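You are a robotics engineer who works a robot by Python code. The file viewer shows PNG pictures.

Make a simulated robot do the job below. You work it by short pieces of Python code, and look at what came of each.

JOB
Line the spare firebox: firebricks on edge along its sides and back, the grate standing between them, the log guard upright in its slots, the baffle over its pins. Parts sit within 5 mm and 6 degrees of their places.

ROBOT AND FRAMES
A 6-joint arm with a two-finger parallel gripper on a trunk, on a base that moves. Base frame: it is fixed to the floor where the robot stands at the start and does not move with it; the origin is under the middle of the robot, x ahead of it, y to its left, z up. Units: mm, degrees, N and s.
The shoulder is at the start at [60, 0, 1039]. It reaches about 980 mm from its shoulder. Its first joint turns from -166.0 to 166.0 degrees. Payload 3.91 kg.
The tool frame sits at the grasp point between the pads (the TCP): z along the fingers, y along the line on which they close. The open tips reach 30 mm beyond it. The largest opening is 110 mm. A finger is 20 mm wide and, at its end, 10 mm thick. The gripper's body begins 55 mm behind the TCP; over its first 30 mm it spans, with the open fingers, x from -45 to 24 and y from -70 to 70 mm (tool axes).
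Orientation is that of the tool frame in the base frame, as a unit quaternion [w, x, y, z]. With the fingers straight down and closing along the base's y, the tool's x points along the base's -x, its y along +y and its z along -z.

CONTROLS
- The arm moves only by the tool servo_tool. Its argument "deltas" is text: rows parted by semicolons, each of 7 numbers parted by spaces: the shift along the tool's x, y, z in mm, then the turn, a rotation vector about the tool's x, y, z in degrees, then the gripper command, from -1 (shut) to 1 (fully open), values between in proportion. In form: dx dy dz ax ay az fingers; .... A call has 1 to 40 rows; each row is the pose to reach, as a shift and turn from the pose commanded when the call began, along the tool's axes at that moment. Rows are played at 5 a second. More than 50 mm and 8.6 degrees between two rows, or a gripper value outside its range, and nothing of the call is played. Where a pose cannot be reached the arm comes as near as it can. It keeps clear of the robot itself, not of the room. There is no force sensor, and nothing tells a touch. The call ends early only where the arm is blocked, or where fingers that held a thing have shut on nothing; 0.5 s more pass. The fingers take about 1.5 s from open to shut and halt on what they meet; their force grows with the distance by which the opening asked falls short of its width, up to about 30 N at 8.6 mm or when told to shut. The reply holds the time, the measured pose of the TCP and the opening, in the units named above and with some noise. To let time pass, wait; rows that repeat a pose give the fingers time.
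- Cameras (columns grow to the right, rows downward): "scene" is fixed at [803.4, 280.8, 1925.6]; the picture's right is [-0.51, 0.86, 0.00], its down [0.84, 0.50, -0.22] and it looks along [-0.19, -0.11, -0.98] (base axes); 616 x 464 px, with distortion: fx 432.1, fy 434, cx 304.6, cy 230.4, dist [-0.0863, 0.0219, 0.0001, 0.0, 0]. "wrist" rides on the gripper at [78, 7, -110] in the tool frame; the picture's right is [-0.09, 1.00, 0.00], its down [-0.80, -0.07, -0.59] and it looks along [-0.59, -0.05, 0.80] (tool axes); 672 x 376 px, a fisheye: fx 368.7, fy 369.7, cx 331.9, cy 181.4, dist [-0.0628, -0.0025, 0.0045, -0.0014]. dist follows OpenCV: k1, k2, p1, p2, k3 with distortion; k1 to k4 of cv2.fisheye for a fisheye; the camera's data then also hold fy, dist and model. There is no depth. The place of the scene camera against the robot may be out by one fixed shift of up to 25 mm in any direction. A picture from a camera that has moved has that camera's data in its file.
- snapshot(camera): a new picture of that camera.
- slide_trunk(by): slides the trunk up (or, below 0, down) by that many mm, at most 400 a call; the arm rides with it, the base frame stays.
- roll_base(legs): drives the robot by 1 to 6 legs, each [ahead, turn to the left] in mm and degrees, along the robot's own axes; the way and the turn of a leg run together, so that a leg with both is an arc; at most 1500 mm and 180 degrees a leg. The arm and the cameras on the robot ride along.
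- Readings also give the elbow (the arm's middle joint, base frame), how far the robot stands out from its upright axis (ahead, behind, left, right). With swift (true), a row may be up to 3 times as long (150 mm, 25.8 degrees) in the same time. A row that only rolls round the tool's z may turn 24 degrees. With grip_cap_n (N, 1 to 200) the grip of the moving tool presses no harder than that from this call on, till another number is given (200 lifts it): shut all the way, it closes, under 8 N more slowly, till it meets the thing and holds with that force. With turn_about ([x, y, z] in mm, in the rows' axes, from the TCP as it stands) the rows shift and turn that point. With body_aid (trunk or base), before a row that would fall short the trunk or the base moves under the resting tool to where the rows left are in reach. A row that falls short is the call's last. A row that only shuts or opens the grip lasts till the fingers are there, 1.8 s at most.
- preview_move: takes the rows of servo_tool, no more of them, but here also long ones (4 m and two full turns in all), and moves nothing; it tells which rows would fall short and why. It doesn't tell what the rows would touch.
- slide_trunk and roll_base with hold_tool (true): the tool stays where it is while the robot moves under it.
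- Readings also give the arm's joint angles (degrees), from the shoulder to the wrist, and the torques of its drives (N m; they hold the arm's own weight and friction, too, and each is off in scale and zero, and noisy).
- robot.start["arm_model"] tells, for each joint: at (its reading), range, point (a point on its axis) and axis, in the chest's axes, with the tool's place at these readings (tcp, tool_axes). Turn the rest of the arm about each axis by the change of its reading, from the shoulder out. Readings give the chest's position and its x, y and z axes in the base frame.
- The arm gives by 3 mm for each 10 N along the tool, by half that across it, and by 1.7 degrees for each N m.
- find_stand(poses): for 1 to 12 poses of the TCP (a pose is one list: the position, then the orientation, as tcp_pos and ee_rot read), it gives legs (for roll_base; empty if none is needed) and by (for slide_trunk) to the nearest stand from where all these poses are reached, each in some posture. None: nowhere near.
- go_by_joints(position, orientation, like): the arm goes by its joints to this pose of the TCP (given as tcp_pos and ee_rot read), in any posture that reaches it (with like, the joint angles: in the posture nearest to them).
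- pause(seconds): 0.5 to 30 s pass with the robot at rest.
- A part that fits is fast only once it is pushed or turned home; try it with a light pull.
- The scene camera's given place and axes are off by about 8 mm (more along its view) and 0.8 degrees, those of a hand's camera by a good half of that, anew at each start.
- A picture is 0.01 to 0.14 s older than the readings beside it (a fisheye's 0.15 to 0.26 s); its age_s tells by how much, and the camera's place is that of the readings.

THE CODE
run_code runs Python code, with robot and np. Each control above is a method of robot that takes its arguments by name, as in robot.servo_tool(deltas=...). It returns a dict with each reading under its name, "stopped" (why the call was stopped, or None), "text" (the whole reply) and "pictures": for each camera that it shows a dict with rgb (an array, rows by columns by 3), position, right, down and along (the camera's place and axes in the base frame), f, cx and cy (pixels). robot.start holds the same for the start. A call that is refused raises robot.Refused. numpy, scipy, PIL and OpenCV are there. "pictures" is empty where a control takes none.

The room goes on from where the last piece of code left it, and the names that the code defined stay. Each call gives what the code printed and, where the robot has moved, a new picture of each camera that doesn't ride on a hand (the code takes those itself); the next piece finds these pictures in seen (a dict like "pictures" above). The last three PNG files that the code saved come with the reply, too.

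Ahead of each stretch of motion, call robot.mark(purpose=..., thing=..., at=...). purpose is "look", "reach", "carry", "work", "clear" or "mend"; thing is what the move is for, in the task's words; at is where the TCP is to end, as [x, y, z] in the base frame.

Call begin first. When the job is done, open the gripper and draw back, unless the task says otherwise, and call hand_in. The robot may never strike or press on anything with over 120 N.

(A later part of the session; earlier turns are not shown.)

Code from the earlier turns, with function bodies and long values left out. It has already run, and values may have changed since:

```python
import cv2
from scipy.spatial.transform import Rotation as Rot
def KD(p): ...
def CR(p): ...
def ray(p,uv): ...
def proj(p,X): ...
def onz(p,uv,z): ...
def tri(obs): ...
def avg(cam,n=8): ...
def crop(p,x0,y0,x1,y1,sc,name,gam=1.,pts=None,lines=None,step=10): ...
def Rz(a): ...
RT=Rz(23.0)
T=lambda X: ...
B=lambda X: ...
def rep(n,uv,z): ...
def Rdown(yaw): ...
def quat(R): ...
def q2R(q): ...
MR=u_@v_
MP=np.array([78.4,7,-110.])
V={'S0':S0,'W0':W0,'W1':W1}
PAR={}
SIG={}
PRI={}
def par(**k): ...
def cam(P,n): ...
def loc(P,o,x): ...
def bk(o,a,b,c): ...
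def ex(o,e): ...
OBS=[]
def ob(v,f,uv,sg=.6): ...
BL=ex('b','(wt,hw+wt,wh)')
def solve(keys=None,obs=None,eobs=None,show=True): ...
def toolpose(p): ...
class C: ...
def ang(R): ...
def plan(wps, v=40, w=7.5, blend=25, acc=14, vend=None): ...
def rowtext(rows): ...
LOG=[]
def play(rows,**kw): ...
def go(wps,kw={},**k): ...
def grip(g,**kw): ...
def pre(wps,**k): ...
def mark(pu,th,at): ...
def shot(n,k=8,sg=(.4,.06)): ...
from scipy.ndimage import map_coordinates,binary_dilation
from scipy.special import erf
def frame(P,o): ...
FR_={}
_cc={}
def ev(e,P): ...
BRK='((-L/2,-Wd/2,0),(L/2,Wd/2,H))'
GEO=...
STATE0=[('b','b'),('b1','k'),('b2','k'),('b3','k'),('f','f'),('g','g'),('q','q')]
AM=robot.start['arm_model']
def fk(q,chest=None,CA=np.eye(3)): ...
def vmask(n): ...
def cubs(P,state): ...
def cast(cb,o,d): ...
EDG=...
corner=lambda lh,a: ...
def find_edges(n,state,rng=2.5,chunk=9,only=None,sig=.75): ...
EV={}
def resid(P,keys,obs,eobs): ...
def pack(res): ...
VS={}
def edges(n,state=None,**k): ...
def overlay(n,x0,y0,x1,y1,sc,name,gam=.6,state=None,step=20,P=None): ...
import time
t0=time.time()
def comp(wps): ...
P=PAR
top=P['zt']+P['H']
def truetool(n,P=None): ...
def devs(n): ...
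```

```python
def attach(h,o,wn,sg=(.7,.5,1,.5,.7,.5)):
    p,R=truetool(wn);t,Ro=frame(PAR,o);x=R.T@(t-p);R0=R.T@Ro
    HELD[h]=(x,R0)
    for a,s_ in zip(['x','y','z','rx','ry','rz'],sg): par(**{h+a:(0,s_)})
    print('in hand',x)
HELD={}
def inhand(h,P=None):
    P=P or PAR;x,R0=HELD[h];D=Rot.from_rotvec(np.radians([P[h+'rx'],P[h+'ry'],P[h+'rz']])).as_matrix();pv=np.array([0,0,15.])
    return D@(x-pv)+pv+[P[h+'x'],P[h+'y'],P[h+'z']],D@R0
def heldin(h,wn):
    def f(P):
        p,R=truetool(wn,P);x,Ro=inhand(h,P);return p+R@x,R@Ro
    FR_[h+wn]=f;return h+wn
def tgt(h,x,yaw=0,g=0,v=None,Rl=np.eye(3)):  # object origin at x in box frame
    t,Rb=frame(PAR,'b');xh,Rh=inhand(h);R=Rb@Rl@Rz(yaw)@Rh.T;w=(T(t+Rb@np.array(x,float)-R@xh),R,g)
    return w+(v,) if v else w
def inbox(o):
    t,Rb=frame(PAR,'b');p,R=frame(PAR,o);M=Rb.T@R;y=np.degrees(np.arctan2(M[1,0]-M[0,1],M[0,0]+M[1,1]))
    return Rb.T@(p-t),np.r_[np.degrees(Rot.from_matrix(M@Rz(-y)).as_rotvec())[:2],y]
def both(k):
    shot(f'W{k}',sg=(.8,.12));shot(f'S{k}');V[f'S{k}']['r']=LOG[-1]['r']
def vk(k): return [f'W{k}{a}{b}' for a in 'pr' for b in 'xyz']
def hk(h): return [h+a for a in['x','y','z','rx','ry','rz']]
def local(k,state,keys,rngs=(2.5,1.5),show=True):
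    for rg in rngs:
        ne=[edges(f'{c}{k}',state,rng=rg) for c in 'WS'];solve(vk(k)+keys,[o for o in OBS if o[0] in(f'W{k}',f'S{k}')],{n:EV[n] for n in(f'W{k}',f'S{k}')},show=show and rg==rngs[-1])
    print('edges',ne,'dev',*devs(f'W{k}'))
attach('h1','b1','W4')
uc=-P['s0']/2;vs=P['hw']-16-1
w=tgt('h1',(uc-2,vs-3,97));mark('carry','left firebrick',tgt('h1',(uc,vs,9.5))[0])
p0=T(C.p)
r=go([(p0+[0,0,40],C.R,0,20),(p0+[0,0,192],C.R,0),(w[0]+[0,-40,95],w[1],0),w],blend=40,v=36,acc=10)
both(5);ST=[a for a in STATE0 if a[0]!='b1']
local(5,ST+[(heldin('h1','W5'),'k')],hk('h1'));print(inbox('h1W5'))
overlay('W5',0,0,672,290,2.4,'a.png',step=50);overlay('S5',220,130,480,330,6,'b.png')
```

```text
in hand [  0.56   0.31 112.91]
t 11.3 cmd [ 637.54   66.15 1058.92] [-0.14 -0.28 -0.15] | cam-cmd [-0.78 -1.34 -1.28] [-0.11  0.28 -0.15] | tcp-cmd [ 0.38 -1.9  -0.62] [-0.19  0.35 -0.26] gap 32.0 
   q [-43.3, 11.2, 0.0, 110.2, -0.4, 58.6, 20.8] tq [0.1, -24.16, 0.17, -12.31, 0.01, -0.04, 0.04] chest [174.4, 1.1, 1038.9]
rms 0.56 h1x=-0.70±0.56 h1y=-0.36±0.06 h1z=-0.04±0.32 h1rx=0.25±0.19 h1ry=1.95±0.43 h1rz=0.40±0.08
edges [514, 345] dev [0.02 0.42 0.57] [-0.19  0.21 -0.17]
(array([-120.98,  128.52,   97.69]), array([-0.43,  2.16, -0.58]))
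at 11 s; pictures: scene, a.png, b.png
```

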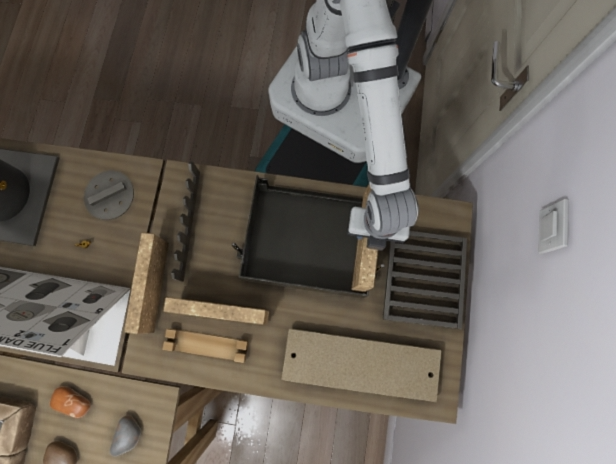

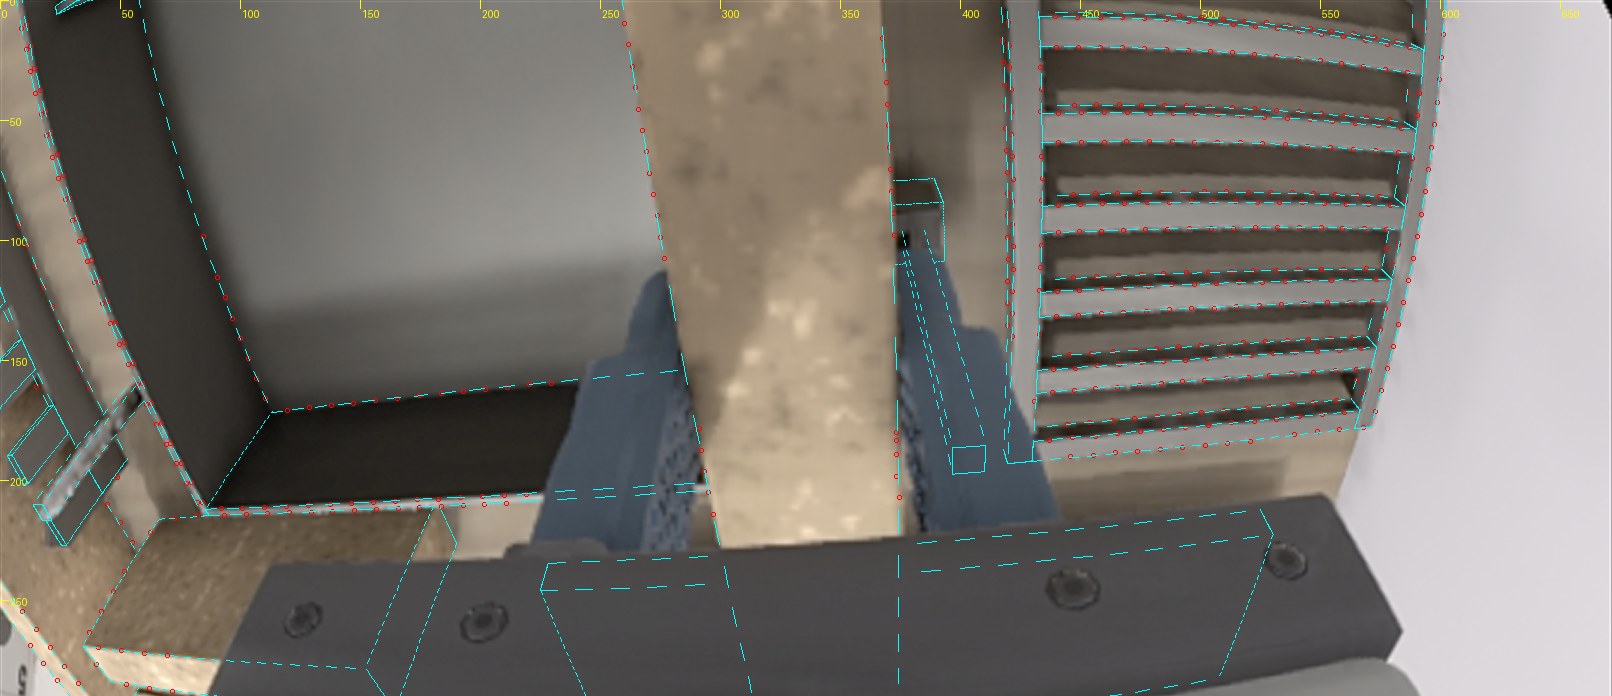

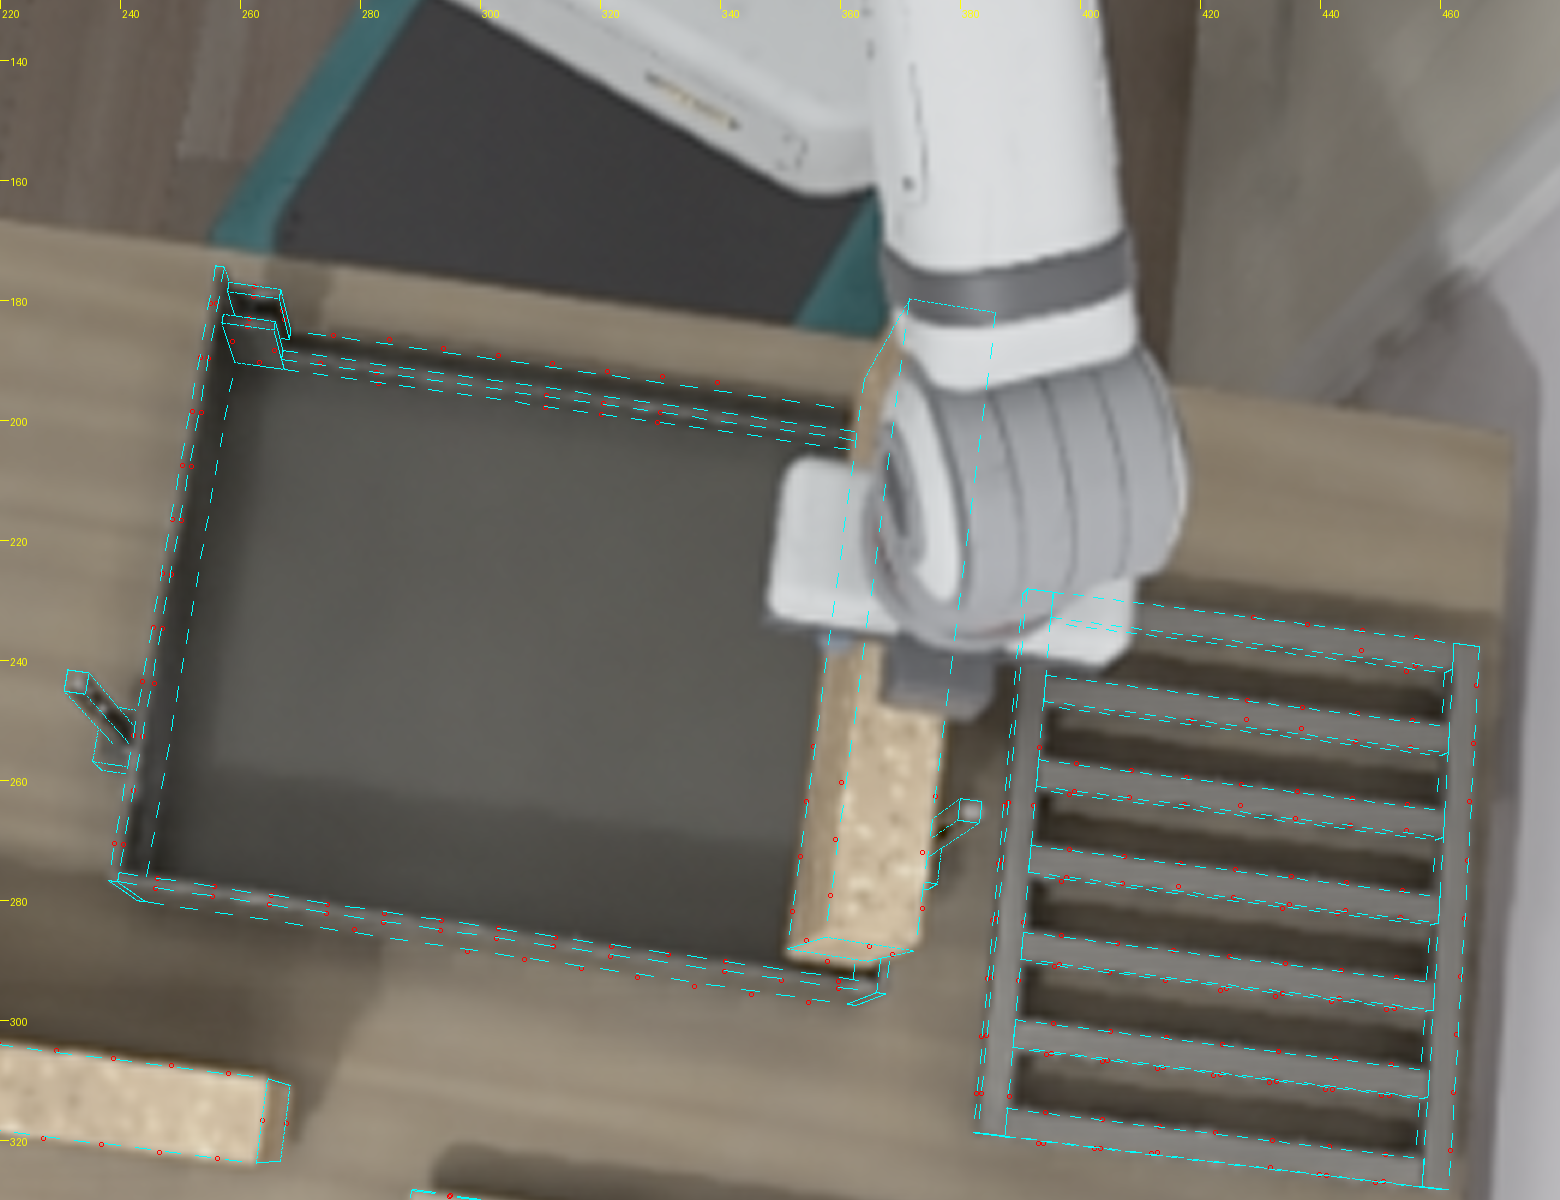

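```python
from scipy.ndimage import gaussian_filter
def hp(n):
    g=np.log(V[n]['rgb'].mean(2)+5);g=gaussian_filter(g,1)-gaussian_filter(g,4);return np.clip(128+g*1200,0,255).astype(np.uint8)
def track(h,w0,w1,poly,zl,add=True):
    a,b=hp(w0),hp(w1);m=np.zeros(a.shape,np.uint8);cv2.fillPoly(m,[np.array(poly)],255)
    p=cv2.goodFeaturesToTrack(a,40,.03,10,mask=m,blockSize=7);q,st,er=cv2.calcOpticalFlowPyrLK(a,b,p,None,winSize=(17,17),maxLevel=1)
    p,q,er=p[:,0],q[:,0],er[:,0];ok=(st[:,0]==1)&(er<np.percentile(er,75));p,q=p[ok],q[ok];o=np.argsort(p[:,1]);print(np.c_[p,q-p][o].T)
    c=cam(PAR,'F');x,R0=HELD[h];d=ray(c,p)@R0;o_=(c['position']-x)@R0;X=o_+d*((zl-o_[2])/d[:,2])[:,None]
    return [('F',lambda P,X=X_:inhand(h,P)[0]+inhand(h,P)[1]@X,uv,.3) for X_,uv in zip(X,q)]
BP=[(276,10),(357,10),(364,212),(310,216)]
to=track('h1','W4','W5',BP,PAR['H'])
for k in hk('h1'): SIG[k]=2
solve(hk('h1'),to,{})
for k in hk('h1'): PRI[k]=PAR[k];SIG[k]=.3 if k in('h1y','h1rz','h1rx') else .12
PRI['Wd']=32;SIG['Wd']=.3
for n in EV: edges(n,rng=1.5,only=['b','b2','f','q'] if n=='W4' else None)
solve();print(inbox('h1W5'),devs('W4'),devs('W5'))
overlay('S5',330,230,400,310,12,'b.png',step=10)
```

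```text
[[346.   294.   332.   303.   337.   323.   297.   358.   312.   298.   358.   289.   299.   314.   353.   339.   357.   305.   351.   339.   321.   346.
  352.   327.   358.   326.   310.   316.   335.   331.  ]
 [ 11.    11.    15.    19.    25.    34.    35.    39.    43.    50.    50.    71.    73.    79.    84.    93.    95.    96.   115.   126.   153.   159.
  173.   176.   187.   187.   187.   199.   202.   214.  ]
 [  0.     0.04   0.01   0.04   0.16   0.04   0.1    0.42   0.03   0.09   0.24  -0.1    0.07   0.13   0.32   0.04   0.04   0.14  -0.5    0.1    0.33   0.02
    0.06   0.12   0.19   0.09  -0.2    0.4    0.09   0.15]
 [  0.23   0.25   0.28   0.22   0.22   0.14   0.21   0.07   0.24   0.05   0.14   0.19   0.26   0.34  -0.34   0.44  -0.47   0.23  -0.33  -0.07   0.29  -0.14
    0.09   0.06   0.08   0.02   0.03   0.3    0.02  -0.04]]
rms 0.54 h1x=-0.05±0.13 h1y=-0.13±0.13 h1z=0.05±0.14 h1rx=0.62±0.45 h1ry=0.05±0.21 h1rz=-0.02±0.05
rms 0.5 wpx=-3.17±0.31 wrx=-0.25±0.07 spx=-14.62±2.08 srx=-0.75±0.11 wpy=0.33±0.26 wry=-0.15±0.08 spy=-1.31±1.81 sry=0.12±0.09 wpz=0.55±0.52 wrz=0.11±0.09 spz=16.96±2.04 srz=-0.14±0.10 zt=848.07±0.58 bu=754.78±0.75 bv=-63.84±0.65 ba=-0.20±0.11 hw=148.99±0.30 wt=3.81±0.07 ft=9.78±0.21 wh=84.44±0.24 df=249.69±0.51 pu=60.93±0.82 ph=165.11±0.63 pz=157.07±1.26 L=227.85±0.50 Wd=31.24±0.09 H=113.24±0.31 b1u=607.37±0.57 b1v=-308.58±0.46 b1a=2.74±0.11 b2u=804.75±0.89 b2v=-436.28±0.77 b2a=2.31±0.16 b3u=842.31±0.85 b3v=-254.39±0.72 b3a=91.25±0.15 gu=689.91±0.98 gv=236.11±1.05 ga=0.75±0.11 gL=227.01±0.49 gW=194.83±0.47 gH=25.99±0.33 fu=919.36±1.12 fv=101.14±1.01 fa=-0.22±0.11 fL=370.24±0.83 fW=119.81±0.33 fH=33.24±0.33 fT=19.28±0.25 s0=231.80±0.49 st=3.87±0.20 sf=4.16±0.30 sl=21.59±0.30 sh=65.27±0.49 sz=25.08±0.52 tipw=9.17±0.18 tipz=30.59±0.55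 biasW=0.03±0.03 biasS=0.10±0.03 qu=635.62±0.75 qv=-376.42±0.56 qa=2.51±0.12 qL=293.24±0.98 qT=6.51±0.10 qB=33.15±0.51 qH=80.00±15.00 qw=20.00±4.00 gb=11.18±0.08 gt=9.99±0.15 h1x=-0.05±0.12 h1y=-0.13±0.16 h1z=0.03±0.12 h1rx=0.49±0.17 h1ry=0.13±0.13 h1rz=0.06±0.13
(array([-118.59,  127.76,   97.59]), array([-0.64,  0.32, -0.22])) (array([-0.1 , -0.67,  0.51]), array([0.15, 0.1 , 0.  ])) (array([-0.35, -0.57, -0.32]), array([-0.16,  0.19, -0.12]))
at 11 s; pictures: b.png
```

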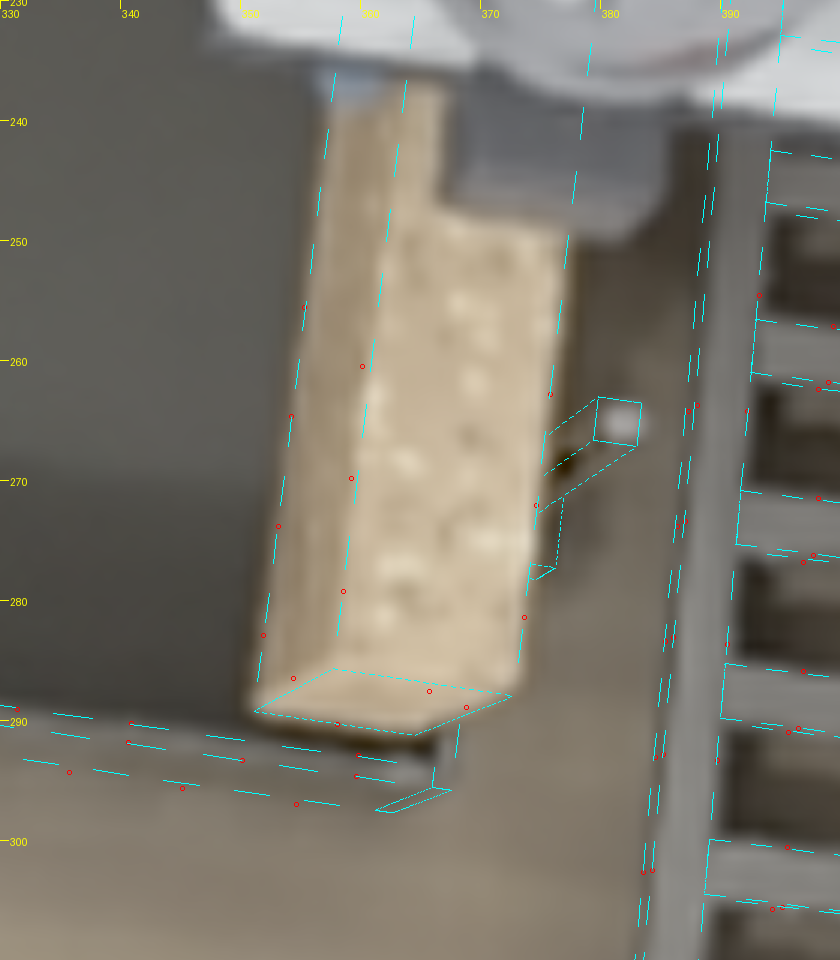

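```python
def cmp(wn,wps):
    p,R=truetool(wn);dp=T(p-V[wn]['cp']);dR=R@V[wn]['cR'].T
    return [(np.array(a[0],float)-dp,dR.T@a[1],*a[2:]) for a in wps]
PAR['h1rx']=0.25
uc=-P['s0']/2;vs=P['hw']-16-.9
r=go(cmp('W5',[tgt('h1',(uc-.7,vs-2,76)),tgt('h1',(uc,vs-1.5,66)),tgt('h1',(uc,vs,9.5))]),v=12,acc=5,blend=4)
both(6);to=track('h1','W4','W6',BP,PAR['H'])
local(6,ST+[(heldin('h1','W6'),'k')],[]);print(inbox('h1W6'))
overlay('W6',0,0,672,290,2.4,'a.png',step=50);overlay('S6',320,170,420,310,8,'b.png');crop(V['W6'],540,150,672,376,5,'c.png',0.6)
```

```text
t 13.3 cmd [639.61  69.26 970.84] [ 0.26 -0.6   0.07] | cam-cmd [0.48 0.62 0.25] [-0.05  0.3   0.11] | tcp-cmd [ 1.68 -0.9  -0.24] [-0.2   0.36 -0.  ] gap 32.0 
   q [-43.5, 18.2, 0.0, 116.0, 0.0, 45.4, 20.3] tq [-0.27, -24.65, 0.26, -9.26, -0.09, -0.23, 0.14] chest [174.3, 1.2, 1039.0]
[[346.   294.   332.   303.   337.   323.   297.   358.   312.   358.   298.   289.   299.   314.   353.   339.   357.   305.   312.   338.   321.   346.
  352.   327.   358.   310.   326.   316.   335.   331.  ]
 [ 11.    11.    15.    19.    25.    34.    35.    39.    43.    50.    50.    71.    73.    79.    84.    93.    95.    96.   104.   106.   153.   159.
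  173.   176.   187.   187.   187.   199.   202.   214.  ]
 [  0.03  -0.05   0.04   0.03   0.05   0.04   0.07  -0.51   0.    -0.66   0.08  -0.09   0.1    0.12   0.1   -0.09   0.1    0.17  -0.04   0.24   0.33   0.09
    0.04   0.12   0.05  -0.24   0.07   0.43   0.05   0.16]
 [  0.2    0.27   0.27   0.25   0.23   0.18   0.24   0.24   0.31   0.3    0.17   0.22   0.29   0.3   -0.03   0.29   0.08   0.23  -0.02   0.63   0.35  -0.15
    0.15   0.04   0.06   0.1    0.03   0.21   0.04  -0.04]]
rms 0.56 
edges [411, 344] dev [-0.4  -0.83  3.33] [ 0.07 -0.05  0.16]
(array([-115.48,  132.27,   13.15]), array([ 0.23, -0.24,  0.28]))
at 13 s; pictures: scene, a.png, b.png, c.png
```

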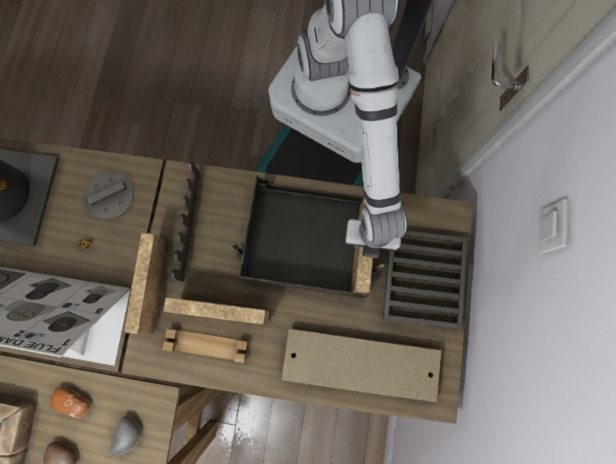

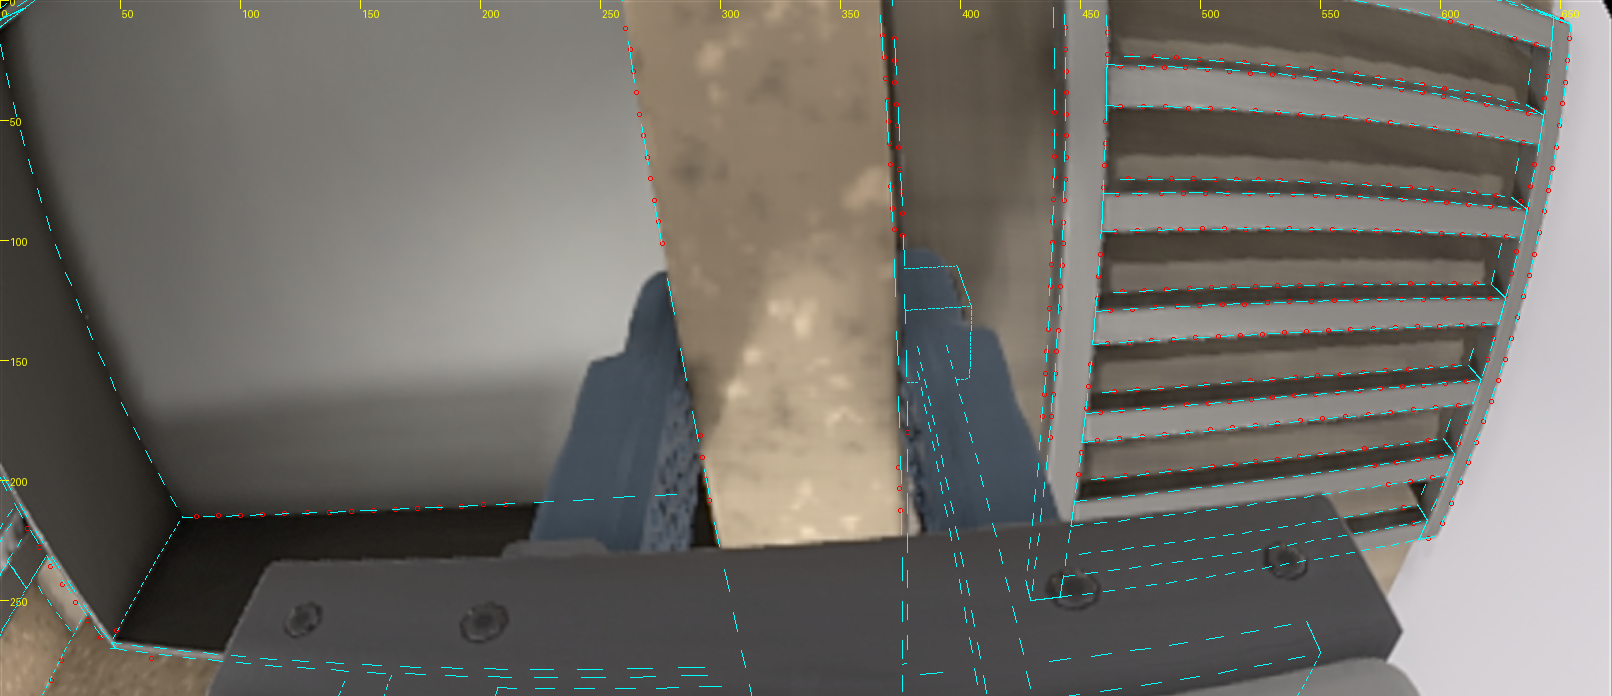

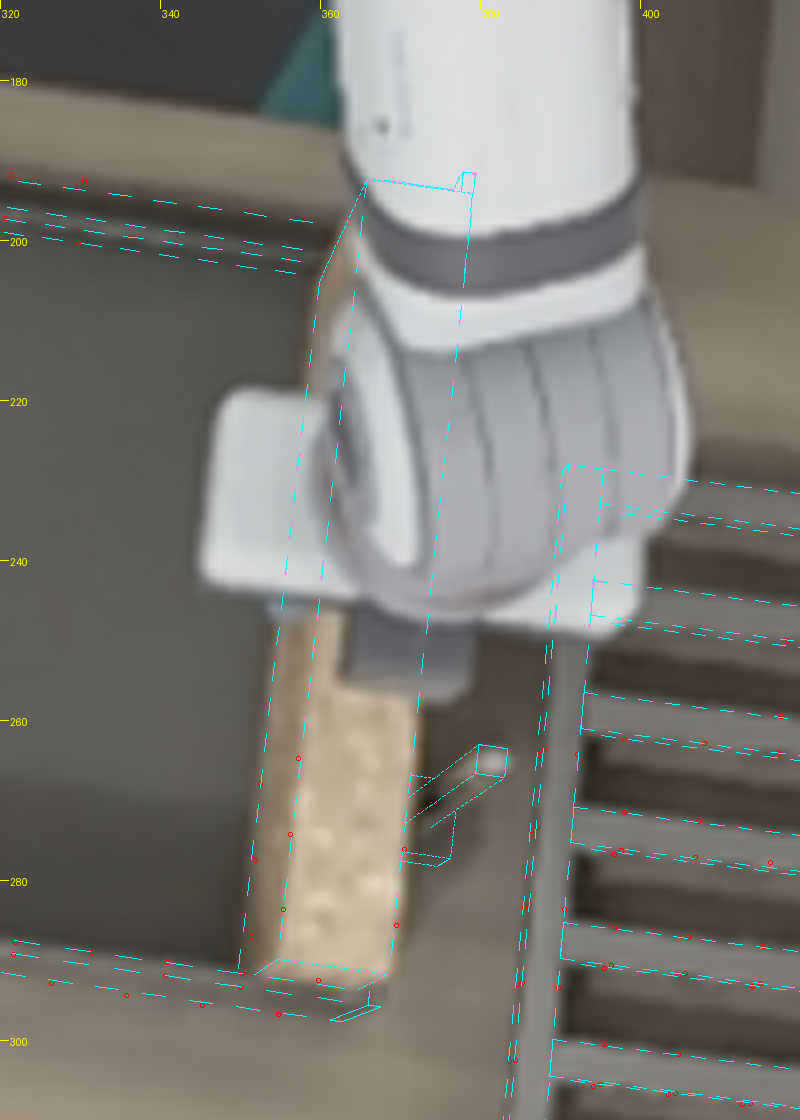

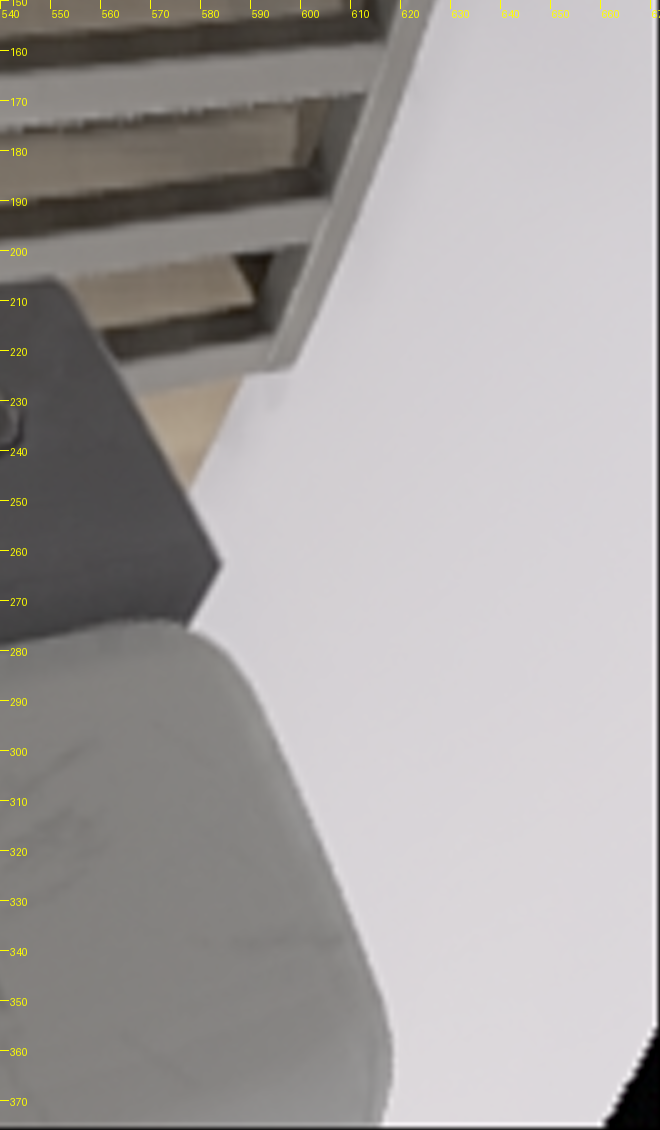

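```python
old=V['W6']['rgb'].copy();w=robot.snapshot(camera='wrist');print(w['taken'],w['pictures']['wrist']['age_s'],w['pictures']['wrist']['position'],V['W6']['position'])
both(6);print(np.abs(old-V['W6']['rgb'])[:200,470:600].mean())
local(6,ST+[(heldin('h1','W6'),'k')],[]);print(inbox('h1W6'))
```

```text
0.202 [ 486.7  289.4 1080.7] [ 486.7  289.4 1080.7]
2.8152275
rms 0.56 
edges [411, 342] dev [-0.4  -0.84  3.33] [ 0.07 -0.05  0.16]
(array([-115.49,  132.27,   13.15]), array([ 0.23, -0.24,  0.28]))
at 13 s; pictures: none, as the robot has not moved
```

```python
r=play([(C.p+[0,0,-1.0],C.R,0),(C.p+[0,0,-1.5],C.R,0)])
both(7);to=track('h1','W4','W7',BP,PAR['H'])
local(7,ST+[(heldin('h1','W7'),'k')],[]);print(inbox('h1W7'))
```

```text
t 13.7 cmd [639.61  69.26 969.34] [ 0.26 -0.6   0.07] | cam-cmd [0.32 0.6  1.77] [-0.11  0.29  0.12] | tcp-cmd [ 1.46 -0.92  1.26] [-0.2   0.36 -0.  ] gap 32.0 
   q [-43.5, 18.2, 0.0, 116.0, -0.1, 45.4, 20.4] tq [-0.22, -21.31, 0.28, -8.29, 0.08, 0.05, 0.06] chest [174.3, 1.1, 1039.0]
[[346.   294.   332.   303.   337.   323.   297.   358.   312.   298.   358.   289.   299.   314.   353.   339.   357.   305.   312.   351.   321.   346.
  352.   327.   358.   310.   326.   316.   335.   331.  ]
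 [ 11.    11.    15.    19.    25.    34.    35.    39.    43.    50.    50.    71.    73.    79.    84.    93.    95.    96.   104.   115.   153.   159.
  173.   176.   187.   187.   187.   199.   202.   214.  ]
 [  0.02  -0.03   0.05   0.02  -0.03   0.06   0.05  -0.37   0.03   0.01  -0.55  -0.11   0.09   0.12   0.09  -0.05   0.13   0.18  -0.03  -0.24   0.35   0.09
    0.02   0.15   0.12  -0.12   0.1    0.47   0.06   0.16]
 [  0.31   0.35   0.37   0.33   0.33   0.27   0.32   0.33   0.34   0.24   0.32   0.38   0.45   0.39   0.13   0.65   0.17   0.32   0.05  -0.13   0.37  -0.11
    0.19   0.07   0.05   0.15   0.06   0.23   0.02  -0.04]]
rms 0.54 
edges [450, 343] dev [-0.68 -0.71  2.45] [-0.17  0.18  0.1 ]
(array([-116.21,  131.92,   10.77]), array([-0.01, -0.01,  0.23]))
at 14 s; pictures: scene
```

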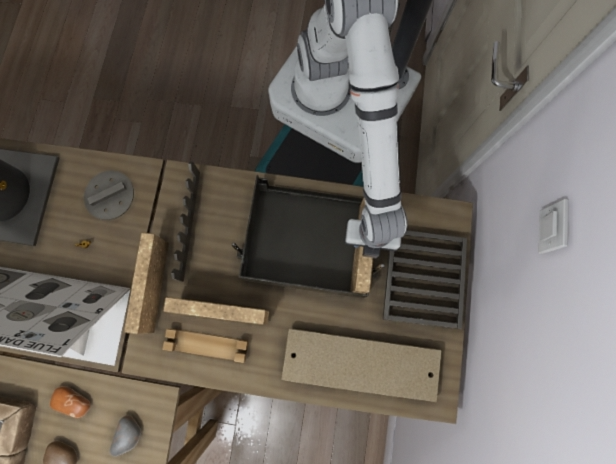

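```python
_plan=plan
def plan(wps,tail=True,**k):
    rows=_plan(wps,**k)
    if tail and len(rows)>1:
        (p0,R0,g0),(p1,R1,g1)=rows[-2:];rows=rows[:-1]+[(p1+.08*(p0-p1),R1,g1),rows[-1]]
    return rows
for n in('W2','W3','W5','W6'): PRI[n+'pz']=1.8;SIG[n+'pz']=2
SIG['W1px']=1.5;SIG['W2px']=1.2;SIG['W5py']=1.2
mark('clear','left firebrick',T(C.p)+[0,0,90])
C_=C.p.copy()
r=play([(C.p+[0,0,.8],C.R,56),(C.p+[0,0,1.5],C.R,56)])
print(r['finger_gap'])
```

```text
t 15.5 cmd [639.61  69.26 970.84] [ 0.26 -0.6   0.07] | cam-cmd [-0.35 -2.08  0.1 ] [-0.13  0.34  0.08] | tcp-cmd [ 0.42 -0.8  -1.34] [-0.2   0.36 -0.  ] gap 56.0 
   q [-43.5, 18.4, 0.0, 116.0, 0.0, 45.3, 20.4] tq [0.17, -17.33, 0.11, -6.42, 0.04, 0.0, 0.06] chest [173.9, 0.8, 1038.9]
56.0
at 15 s; pictures: scene
```

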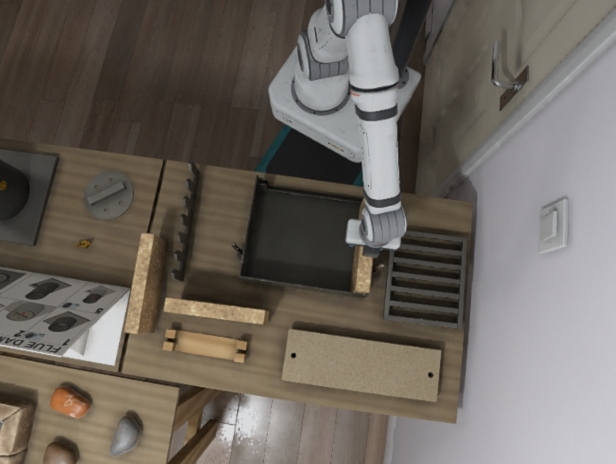

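```python
P=PAR;top=P['zt']+P['H'];p0=T(C.p);g2=np.array([P['b2u'],P['b2v'],961.5])
mark('reach','right firebrick',g2)
wps=[(p0+[0,0,85],C.R,56),(g2+[0,0,95],Rdown(P['b2a']),56),(g2,Rdown(P['b2a']),56,22)]
pre(wps);r=go(wps,blend=35,v=46)
both(8)
par(p1u=(P['bu']-116+.4,2),p1v=(P['bv']+132.4,2),p1a=(0,1),p2u=(P['bu']-116-.4,2),p2v=(P['bv']-131.8,2),p2a=(-.2,1),p3u=(P['bu']-17,2),p3v=(P['bv'],2),p3a=(89.8,1))
GEO['kb']=['((-L/2,-Wd/2,ft),(L/2,Wd/2,ft+H))']
ST=[a for a in STATE0 if a[0]!='b1']+[('p1','kb')]
local(8,ST,['p1u','p1v','p1a']);solve();print(inbox('p1'),devs('W8'))
overlay('W8',0,0,672,290,2.4,'a.png',step=50);overlay('S8',220,150,480,330,6,'b.png');crop(V['W8'],480,0,672,200,6,'c.png',0.6)
```

```text
every row is in reach
t 20.0 cmd [ 804.75 -436.28  961.5 ] [0.   0.   2.31] | cam-cmd [ 0.62 -1.42 -0.62] [ 0.19 -0.14  0.19] | tcp-cmd [ 0.03 -1.58 -0.9 ] [ 0.2  -0.15  0.1 ] gap 56.0 
   q [7.5, 49.3, 0.0, 63.0, 0.2, 67.7, -32.9] tq [0.0, -29.43, 0.38, -7.43, 0.03, -0.1, 0.07] chest [174.0, 0.7, 1038.9]
rms 0.52 p1u=639.39±0.71 p1v=68.72±0.19 p1a=0.32±0.17
edges [64, 375] dev [ 0.08 -0.66  1.5 ] [ 0.29 -0.18  0.14]
rms 0.5 wpx=-2.89±0.28 wrx=-0.31±0.05 spx=-13.57±1.50 srx=-0.71±0.08 wpy=0.38±0.23 wry=-0.18±0.06 spy=1.30±1.29 sry=0.06±0.06 wpz=0.18±0.40 wrz=0.14±0.07 spz=19.94±1.42 srz=-0.09±0.07 zt=847.55±0.51 bu=755.74±0.50 bv=-63.45±0.44 ba=-0.26±0.08 hw=149.31±0.21 wt=3.85±0.07 ft=9.94±0.19 wh=84.74±0.20 df=250.61±0.37 pu=61.06±0.81 ph=165.65±0.59 pz=157.28±1.22 L=228.84±0.35 Wd=31.34±0.07 H=113.56±0.23 b1u=607.73±0.49 b1v=-308.71±0.39 b1a=2.69±0.08 b2u=805.76±0.66 b2v=-437.10±0.54 b2a=2.21±0.10 b3u=843.67±0.59 b3v=-254.58±0.48 b3a=91.24±0.09 gu=691.01±0.65 gv=237.66±0.71 ga=0.71±0.08 gL=227.68±0.35 gW=195.25±0.33 gH=25.78±0.27 fu=921.05±0.72 fv=102.02±0.66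 fa=-0.23±0.08 fL=371.25±0.57 fW=120.11±0.23 fH=33.18±0.26 fT=19.44±0.25 s0=232.56±0.35 st=3.89±0.18 sf=4.34±0.28 sl=21.19±0.30 sh=65.25±0.44 sz=25.06±0.47 tipw=9.19±0.18 tipz=30.34±0.47 biasW=-0.01±0.02 biasS=0.12±0.02 qu=636.01±0.65 qv=-376.85±0.46 qa=2.44±0.09 qL=294.24±0.88 qT=6.52±0.10 qB=33.19±0.49 qH=80.00±15.00 qw=20.00±4.00 gb=11.21±0.05 gt=10.25±0.09 h1x=-0.06±0.12 h1y=-0.07±0.16 h1z=0.04±0.12 h1rx=0.17±0.16 h1ry=0.13±0.12 h1rz=0.07±0.09 p1u=640.16±0.84 p1v=69.79±0.55 p1a=0.29±0.19 p2u=638.38±2.00 p2v=-195.64±2.00 p2a=-0.20±1.00 p3u=737.78±2.00 p3v=-63.84±2.00 p3a=89.80±1.00
(array([-116.18,  132.72,    0.  ]), array([0.  , 0.  , 0.55])) (array([ 0.95, -1.38,  1.52]), array([ 0.24, -0.17,  0.16]))
at 20 s; pictures: scene, a.png, b.png, c.png
```

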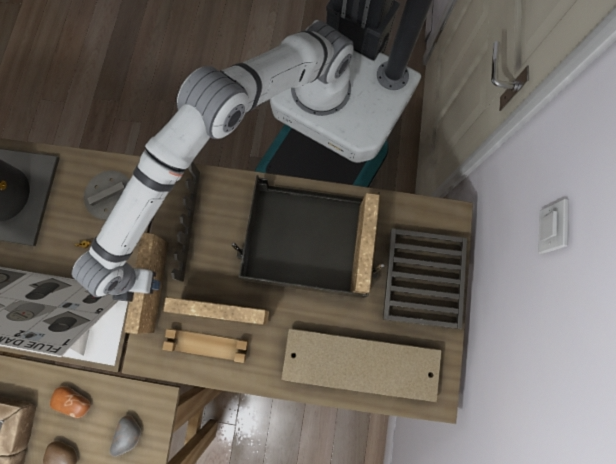

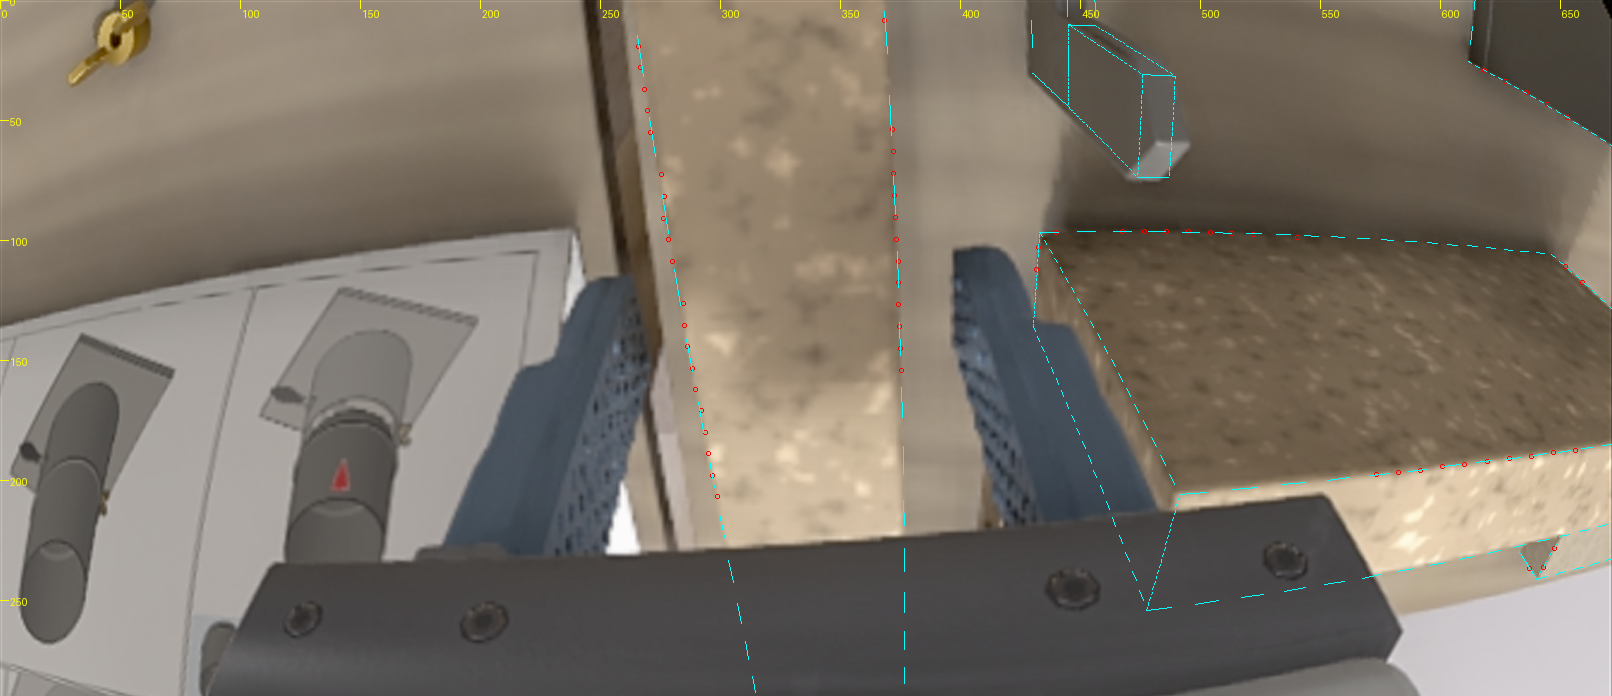

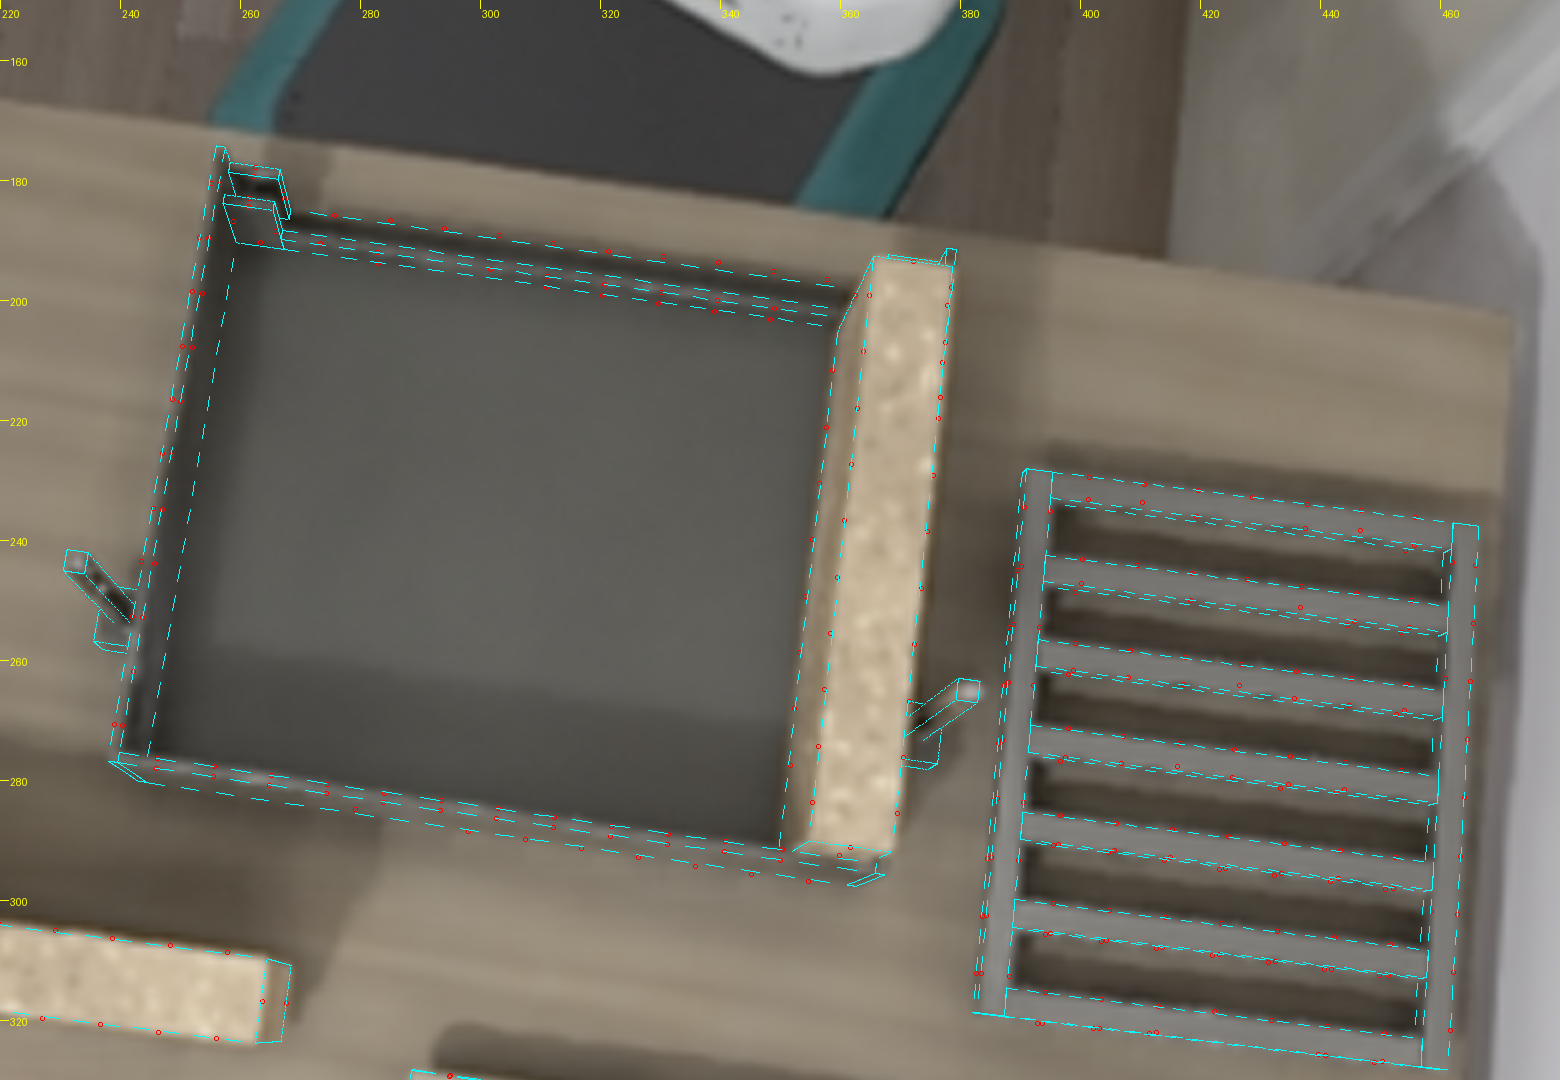

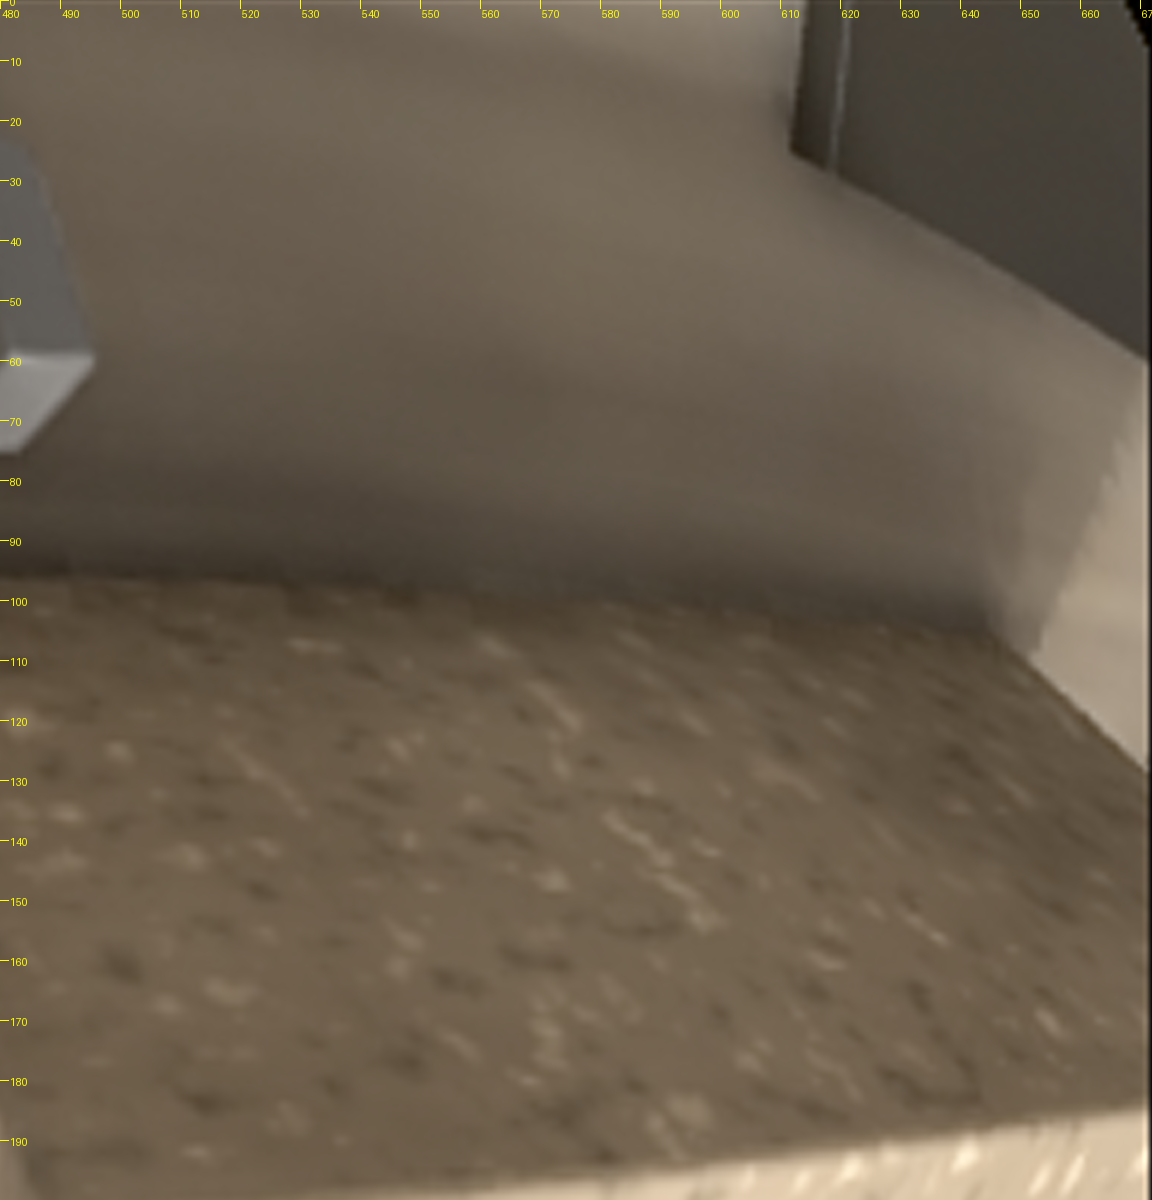

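```python
r=grip(0);shot('W9',sg=(.8,.12))
edges('W9',ST);solve(vk(9),[],{'W9':EV['W9']});print(devs('W9'))
attach('h2','b2','W9',sg=(.4,.4,.3,.3,.2,.3))
assert 29<r['finger_gap']<35
P=PAR;uc=-P['s0']/2;vs=P['hw']-16-.9
w=tgt('h2',(uc-1,-vs+3,97));mark('carry','right firebrick',tgt('h2',(uc,-vs,10))[0])
p0=T(C.p)
wps=[(p0+[0,0,30],C.R,0,20),(p0+[-45,-2,125],C.R,0),((690,-370,1150),w[1],0),(w[0]+[0,-10,92],w[1],0),w];pre(wps)
r=go(wps,blend=30,v=36,acc=10)
both(10);to=track('h2','W9','W10',BP,PAR['H'])
local(10,[a for a in ST if a[0]!='b2']+[(heldin('h2','W10'),'k')],hk('h2'));print(inbox('h2W10'))
overlay('W10',0,0,672,290,2.4,'a.png',step=50);overlay('S10',190,150,300,300,8,'b.png')
```

```text
t 21.0 cmd [ 804.75 -436.28  961.5 ] [0.   0.   2.31] | cam-cmd [-1.95 -1.31 -0.39] [ 0.09 -0.16  0.01] | tcp-cmd [-1.5  -1.36 -1.5 ] [-0.04 -0.23 -0.13] gap 32.3 
   q [7.4, 49.2, 0.0, 63.3, 0.1, 67.4, -32.7] tq [0.2, -28.98, 0.32, -7.74, -0.13, -0.19, 0.02] chest [174.0, -0.5, 1040.5]
rms 2.03 
(array([-0.77, -0.95, -0.51]), array([ 0.14, -0.16, -0.1 ]))
in hand [ -1.46  -0.2  113.45]
every row is in reach
t 26.0 cmd [ 636.1  -192.39 1057.99] [ 0.13 -0.16 -0.26] | cam-cmd [ 0.   -0.33 -0.62] [-0.    0.39  0.18] | tcp-cmd [-0.84 -1.21  0.31] [-0.09  0.39  0.11] gap 31.9 
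   q [-9.4, 9.0, 0.0, 113.3, 0.0, 57.8, -13.5] tq [-0.29, -22.93, 0.14, -12.29, 0.03, -0.03, 0.08] chest [173.9, 0.4, 1037.9]
[[300.   334.   312.   345.   323.   337.   352.   288.   321.   283.   306.   359.   330.   320.   294.   307.   354.   325.   360.   332.   350.   326.
  335.   340.   347.   332.   324.   333.   345.   359.  ]
 [ 11.    14.    14.    17.    23.    42.    43.    44.    46.    55.    65.    66.    72.    73.    82.    88.    95.    98.   116.   118.   121.   128.
  133.   153.   187.   187.   195.   200.   200.   210.  ]
 [ -0.65  -0.7   -0.63  -0.71  -0.67  -0.6   -0.58  -0.49  -0.27  -0.68  -0.53  -0.28  -0.45  -0.49  -0.18  -0.25  -0.31  -0.34  -0.14  -0.38  -0.22  -0.14
   -0.22   0.14  -0.01   0.1    0.14   0.09   0.26   0.18]
 [  0.06  -0.05   0.03  -0.1    0.03  -0.06  -0.18   0.09   0.11   0.08   0.04  -0.21   0.01  -0.01   0.02  -0.02  -0.13   0.2   -0.13  -0.06  -0.22   0.01
   -0.08  -0.1   -0.2    0.04  -0.    -0.04  -0.12  -0.03]]
rms 0.72 h2x=0.20±0.37 h2y=0.11±0.07 h2z=-0.65±0.27 h2rx=-0.22±0.17 h2ry=0.21±0.23 h2rz=0.01±0.08
edges [173, 342] dev [ 0.44 -0.16  0.44] [-0.18  0.39  0.16]
(array([-118.17, -129.44,   98.08]), array([0.04, 0.6 , 0.15]))
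at 26 s; pictures: scene, a.png, b.png
```

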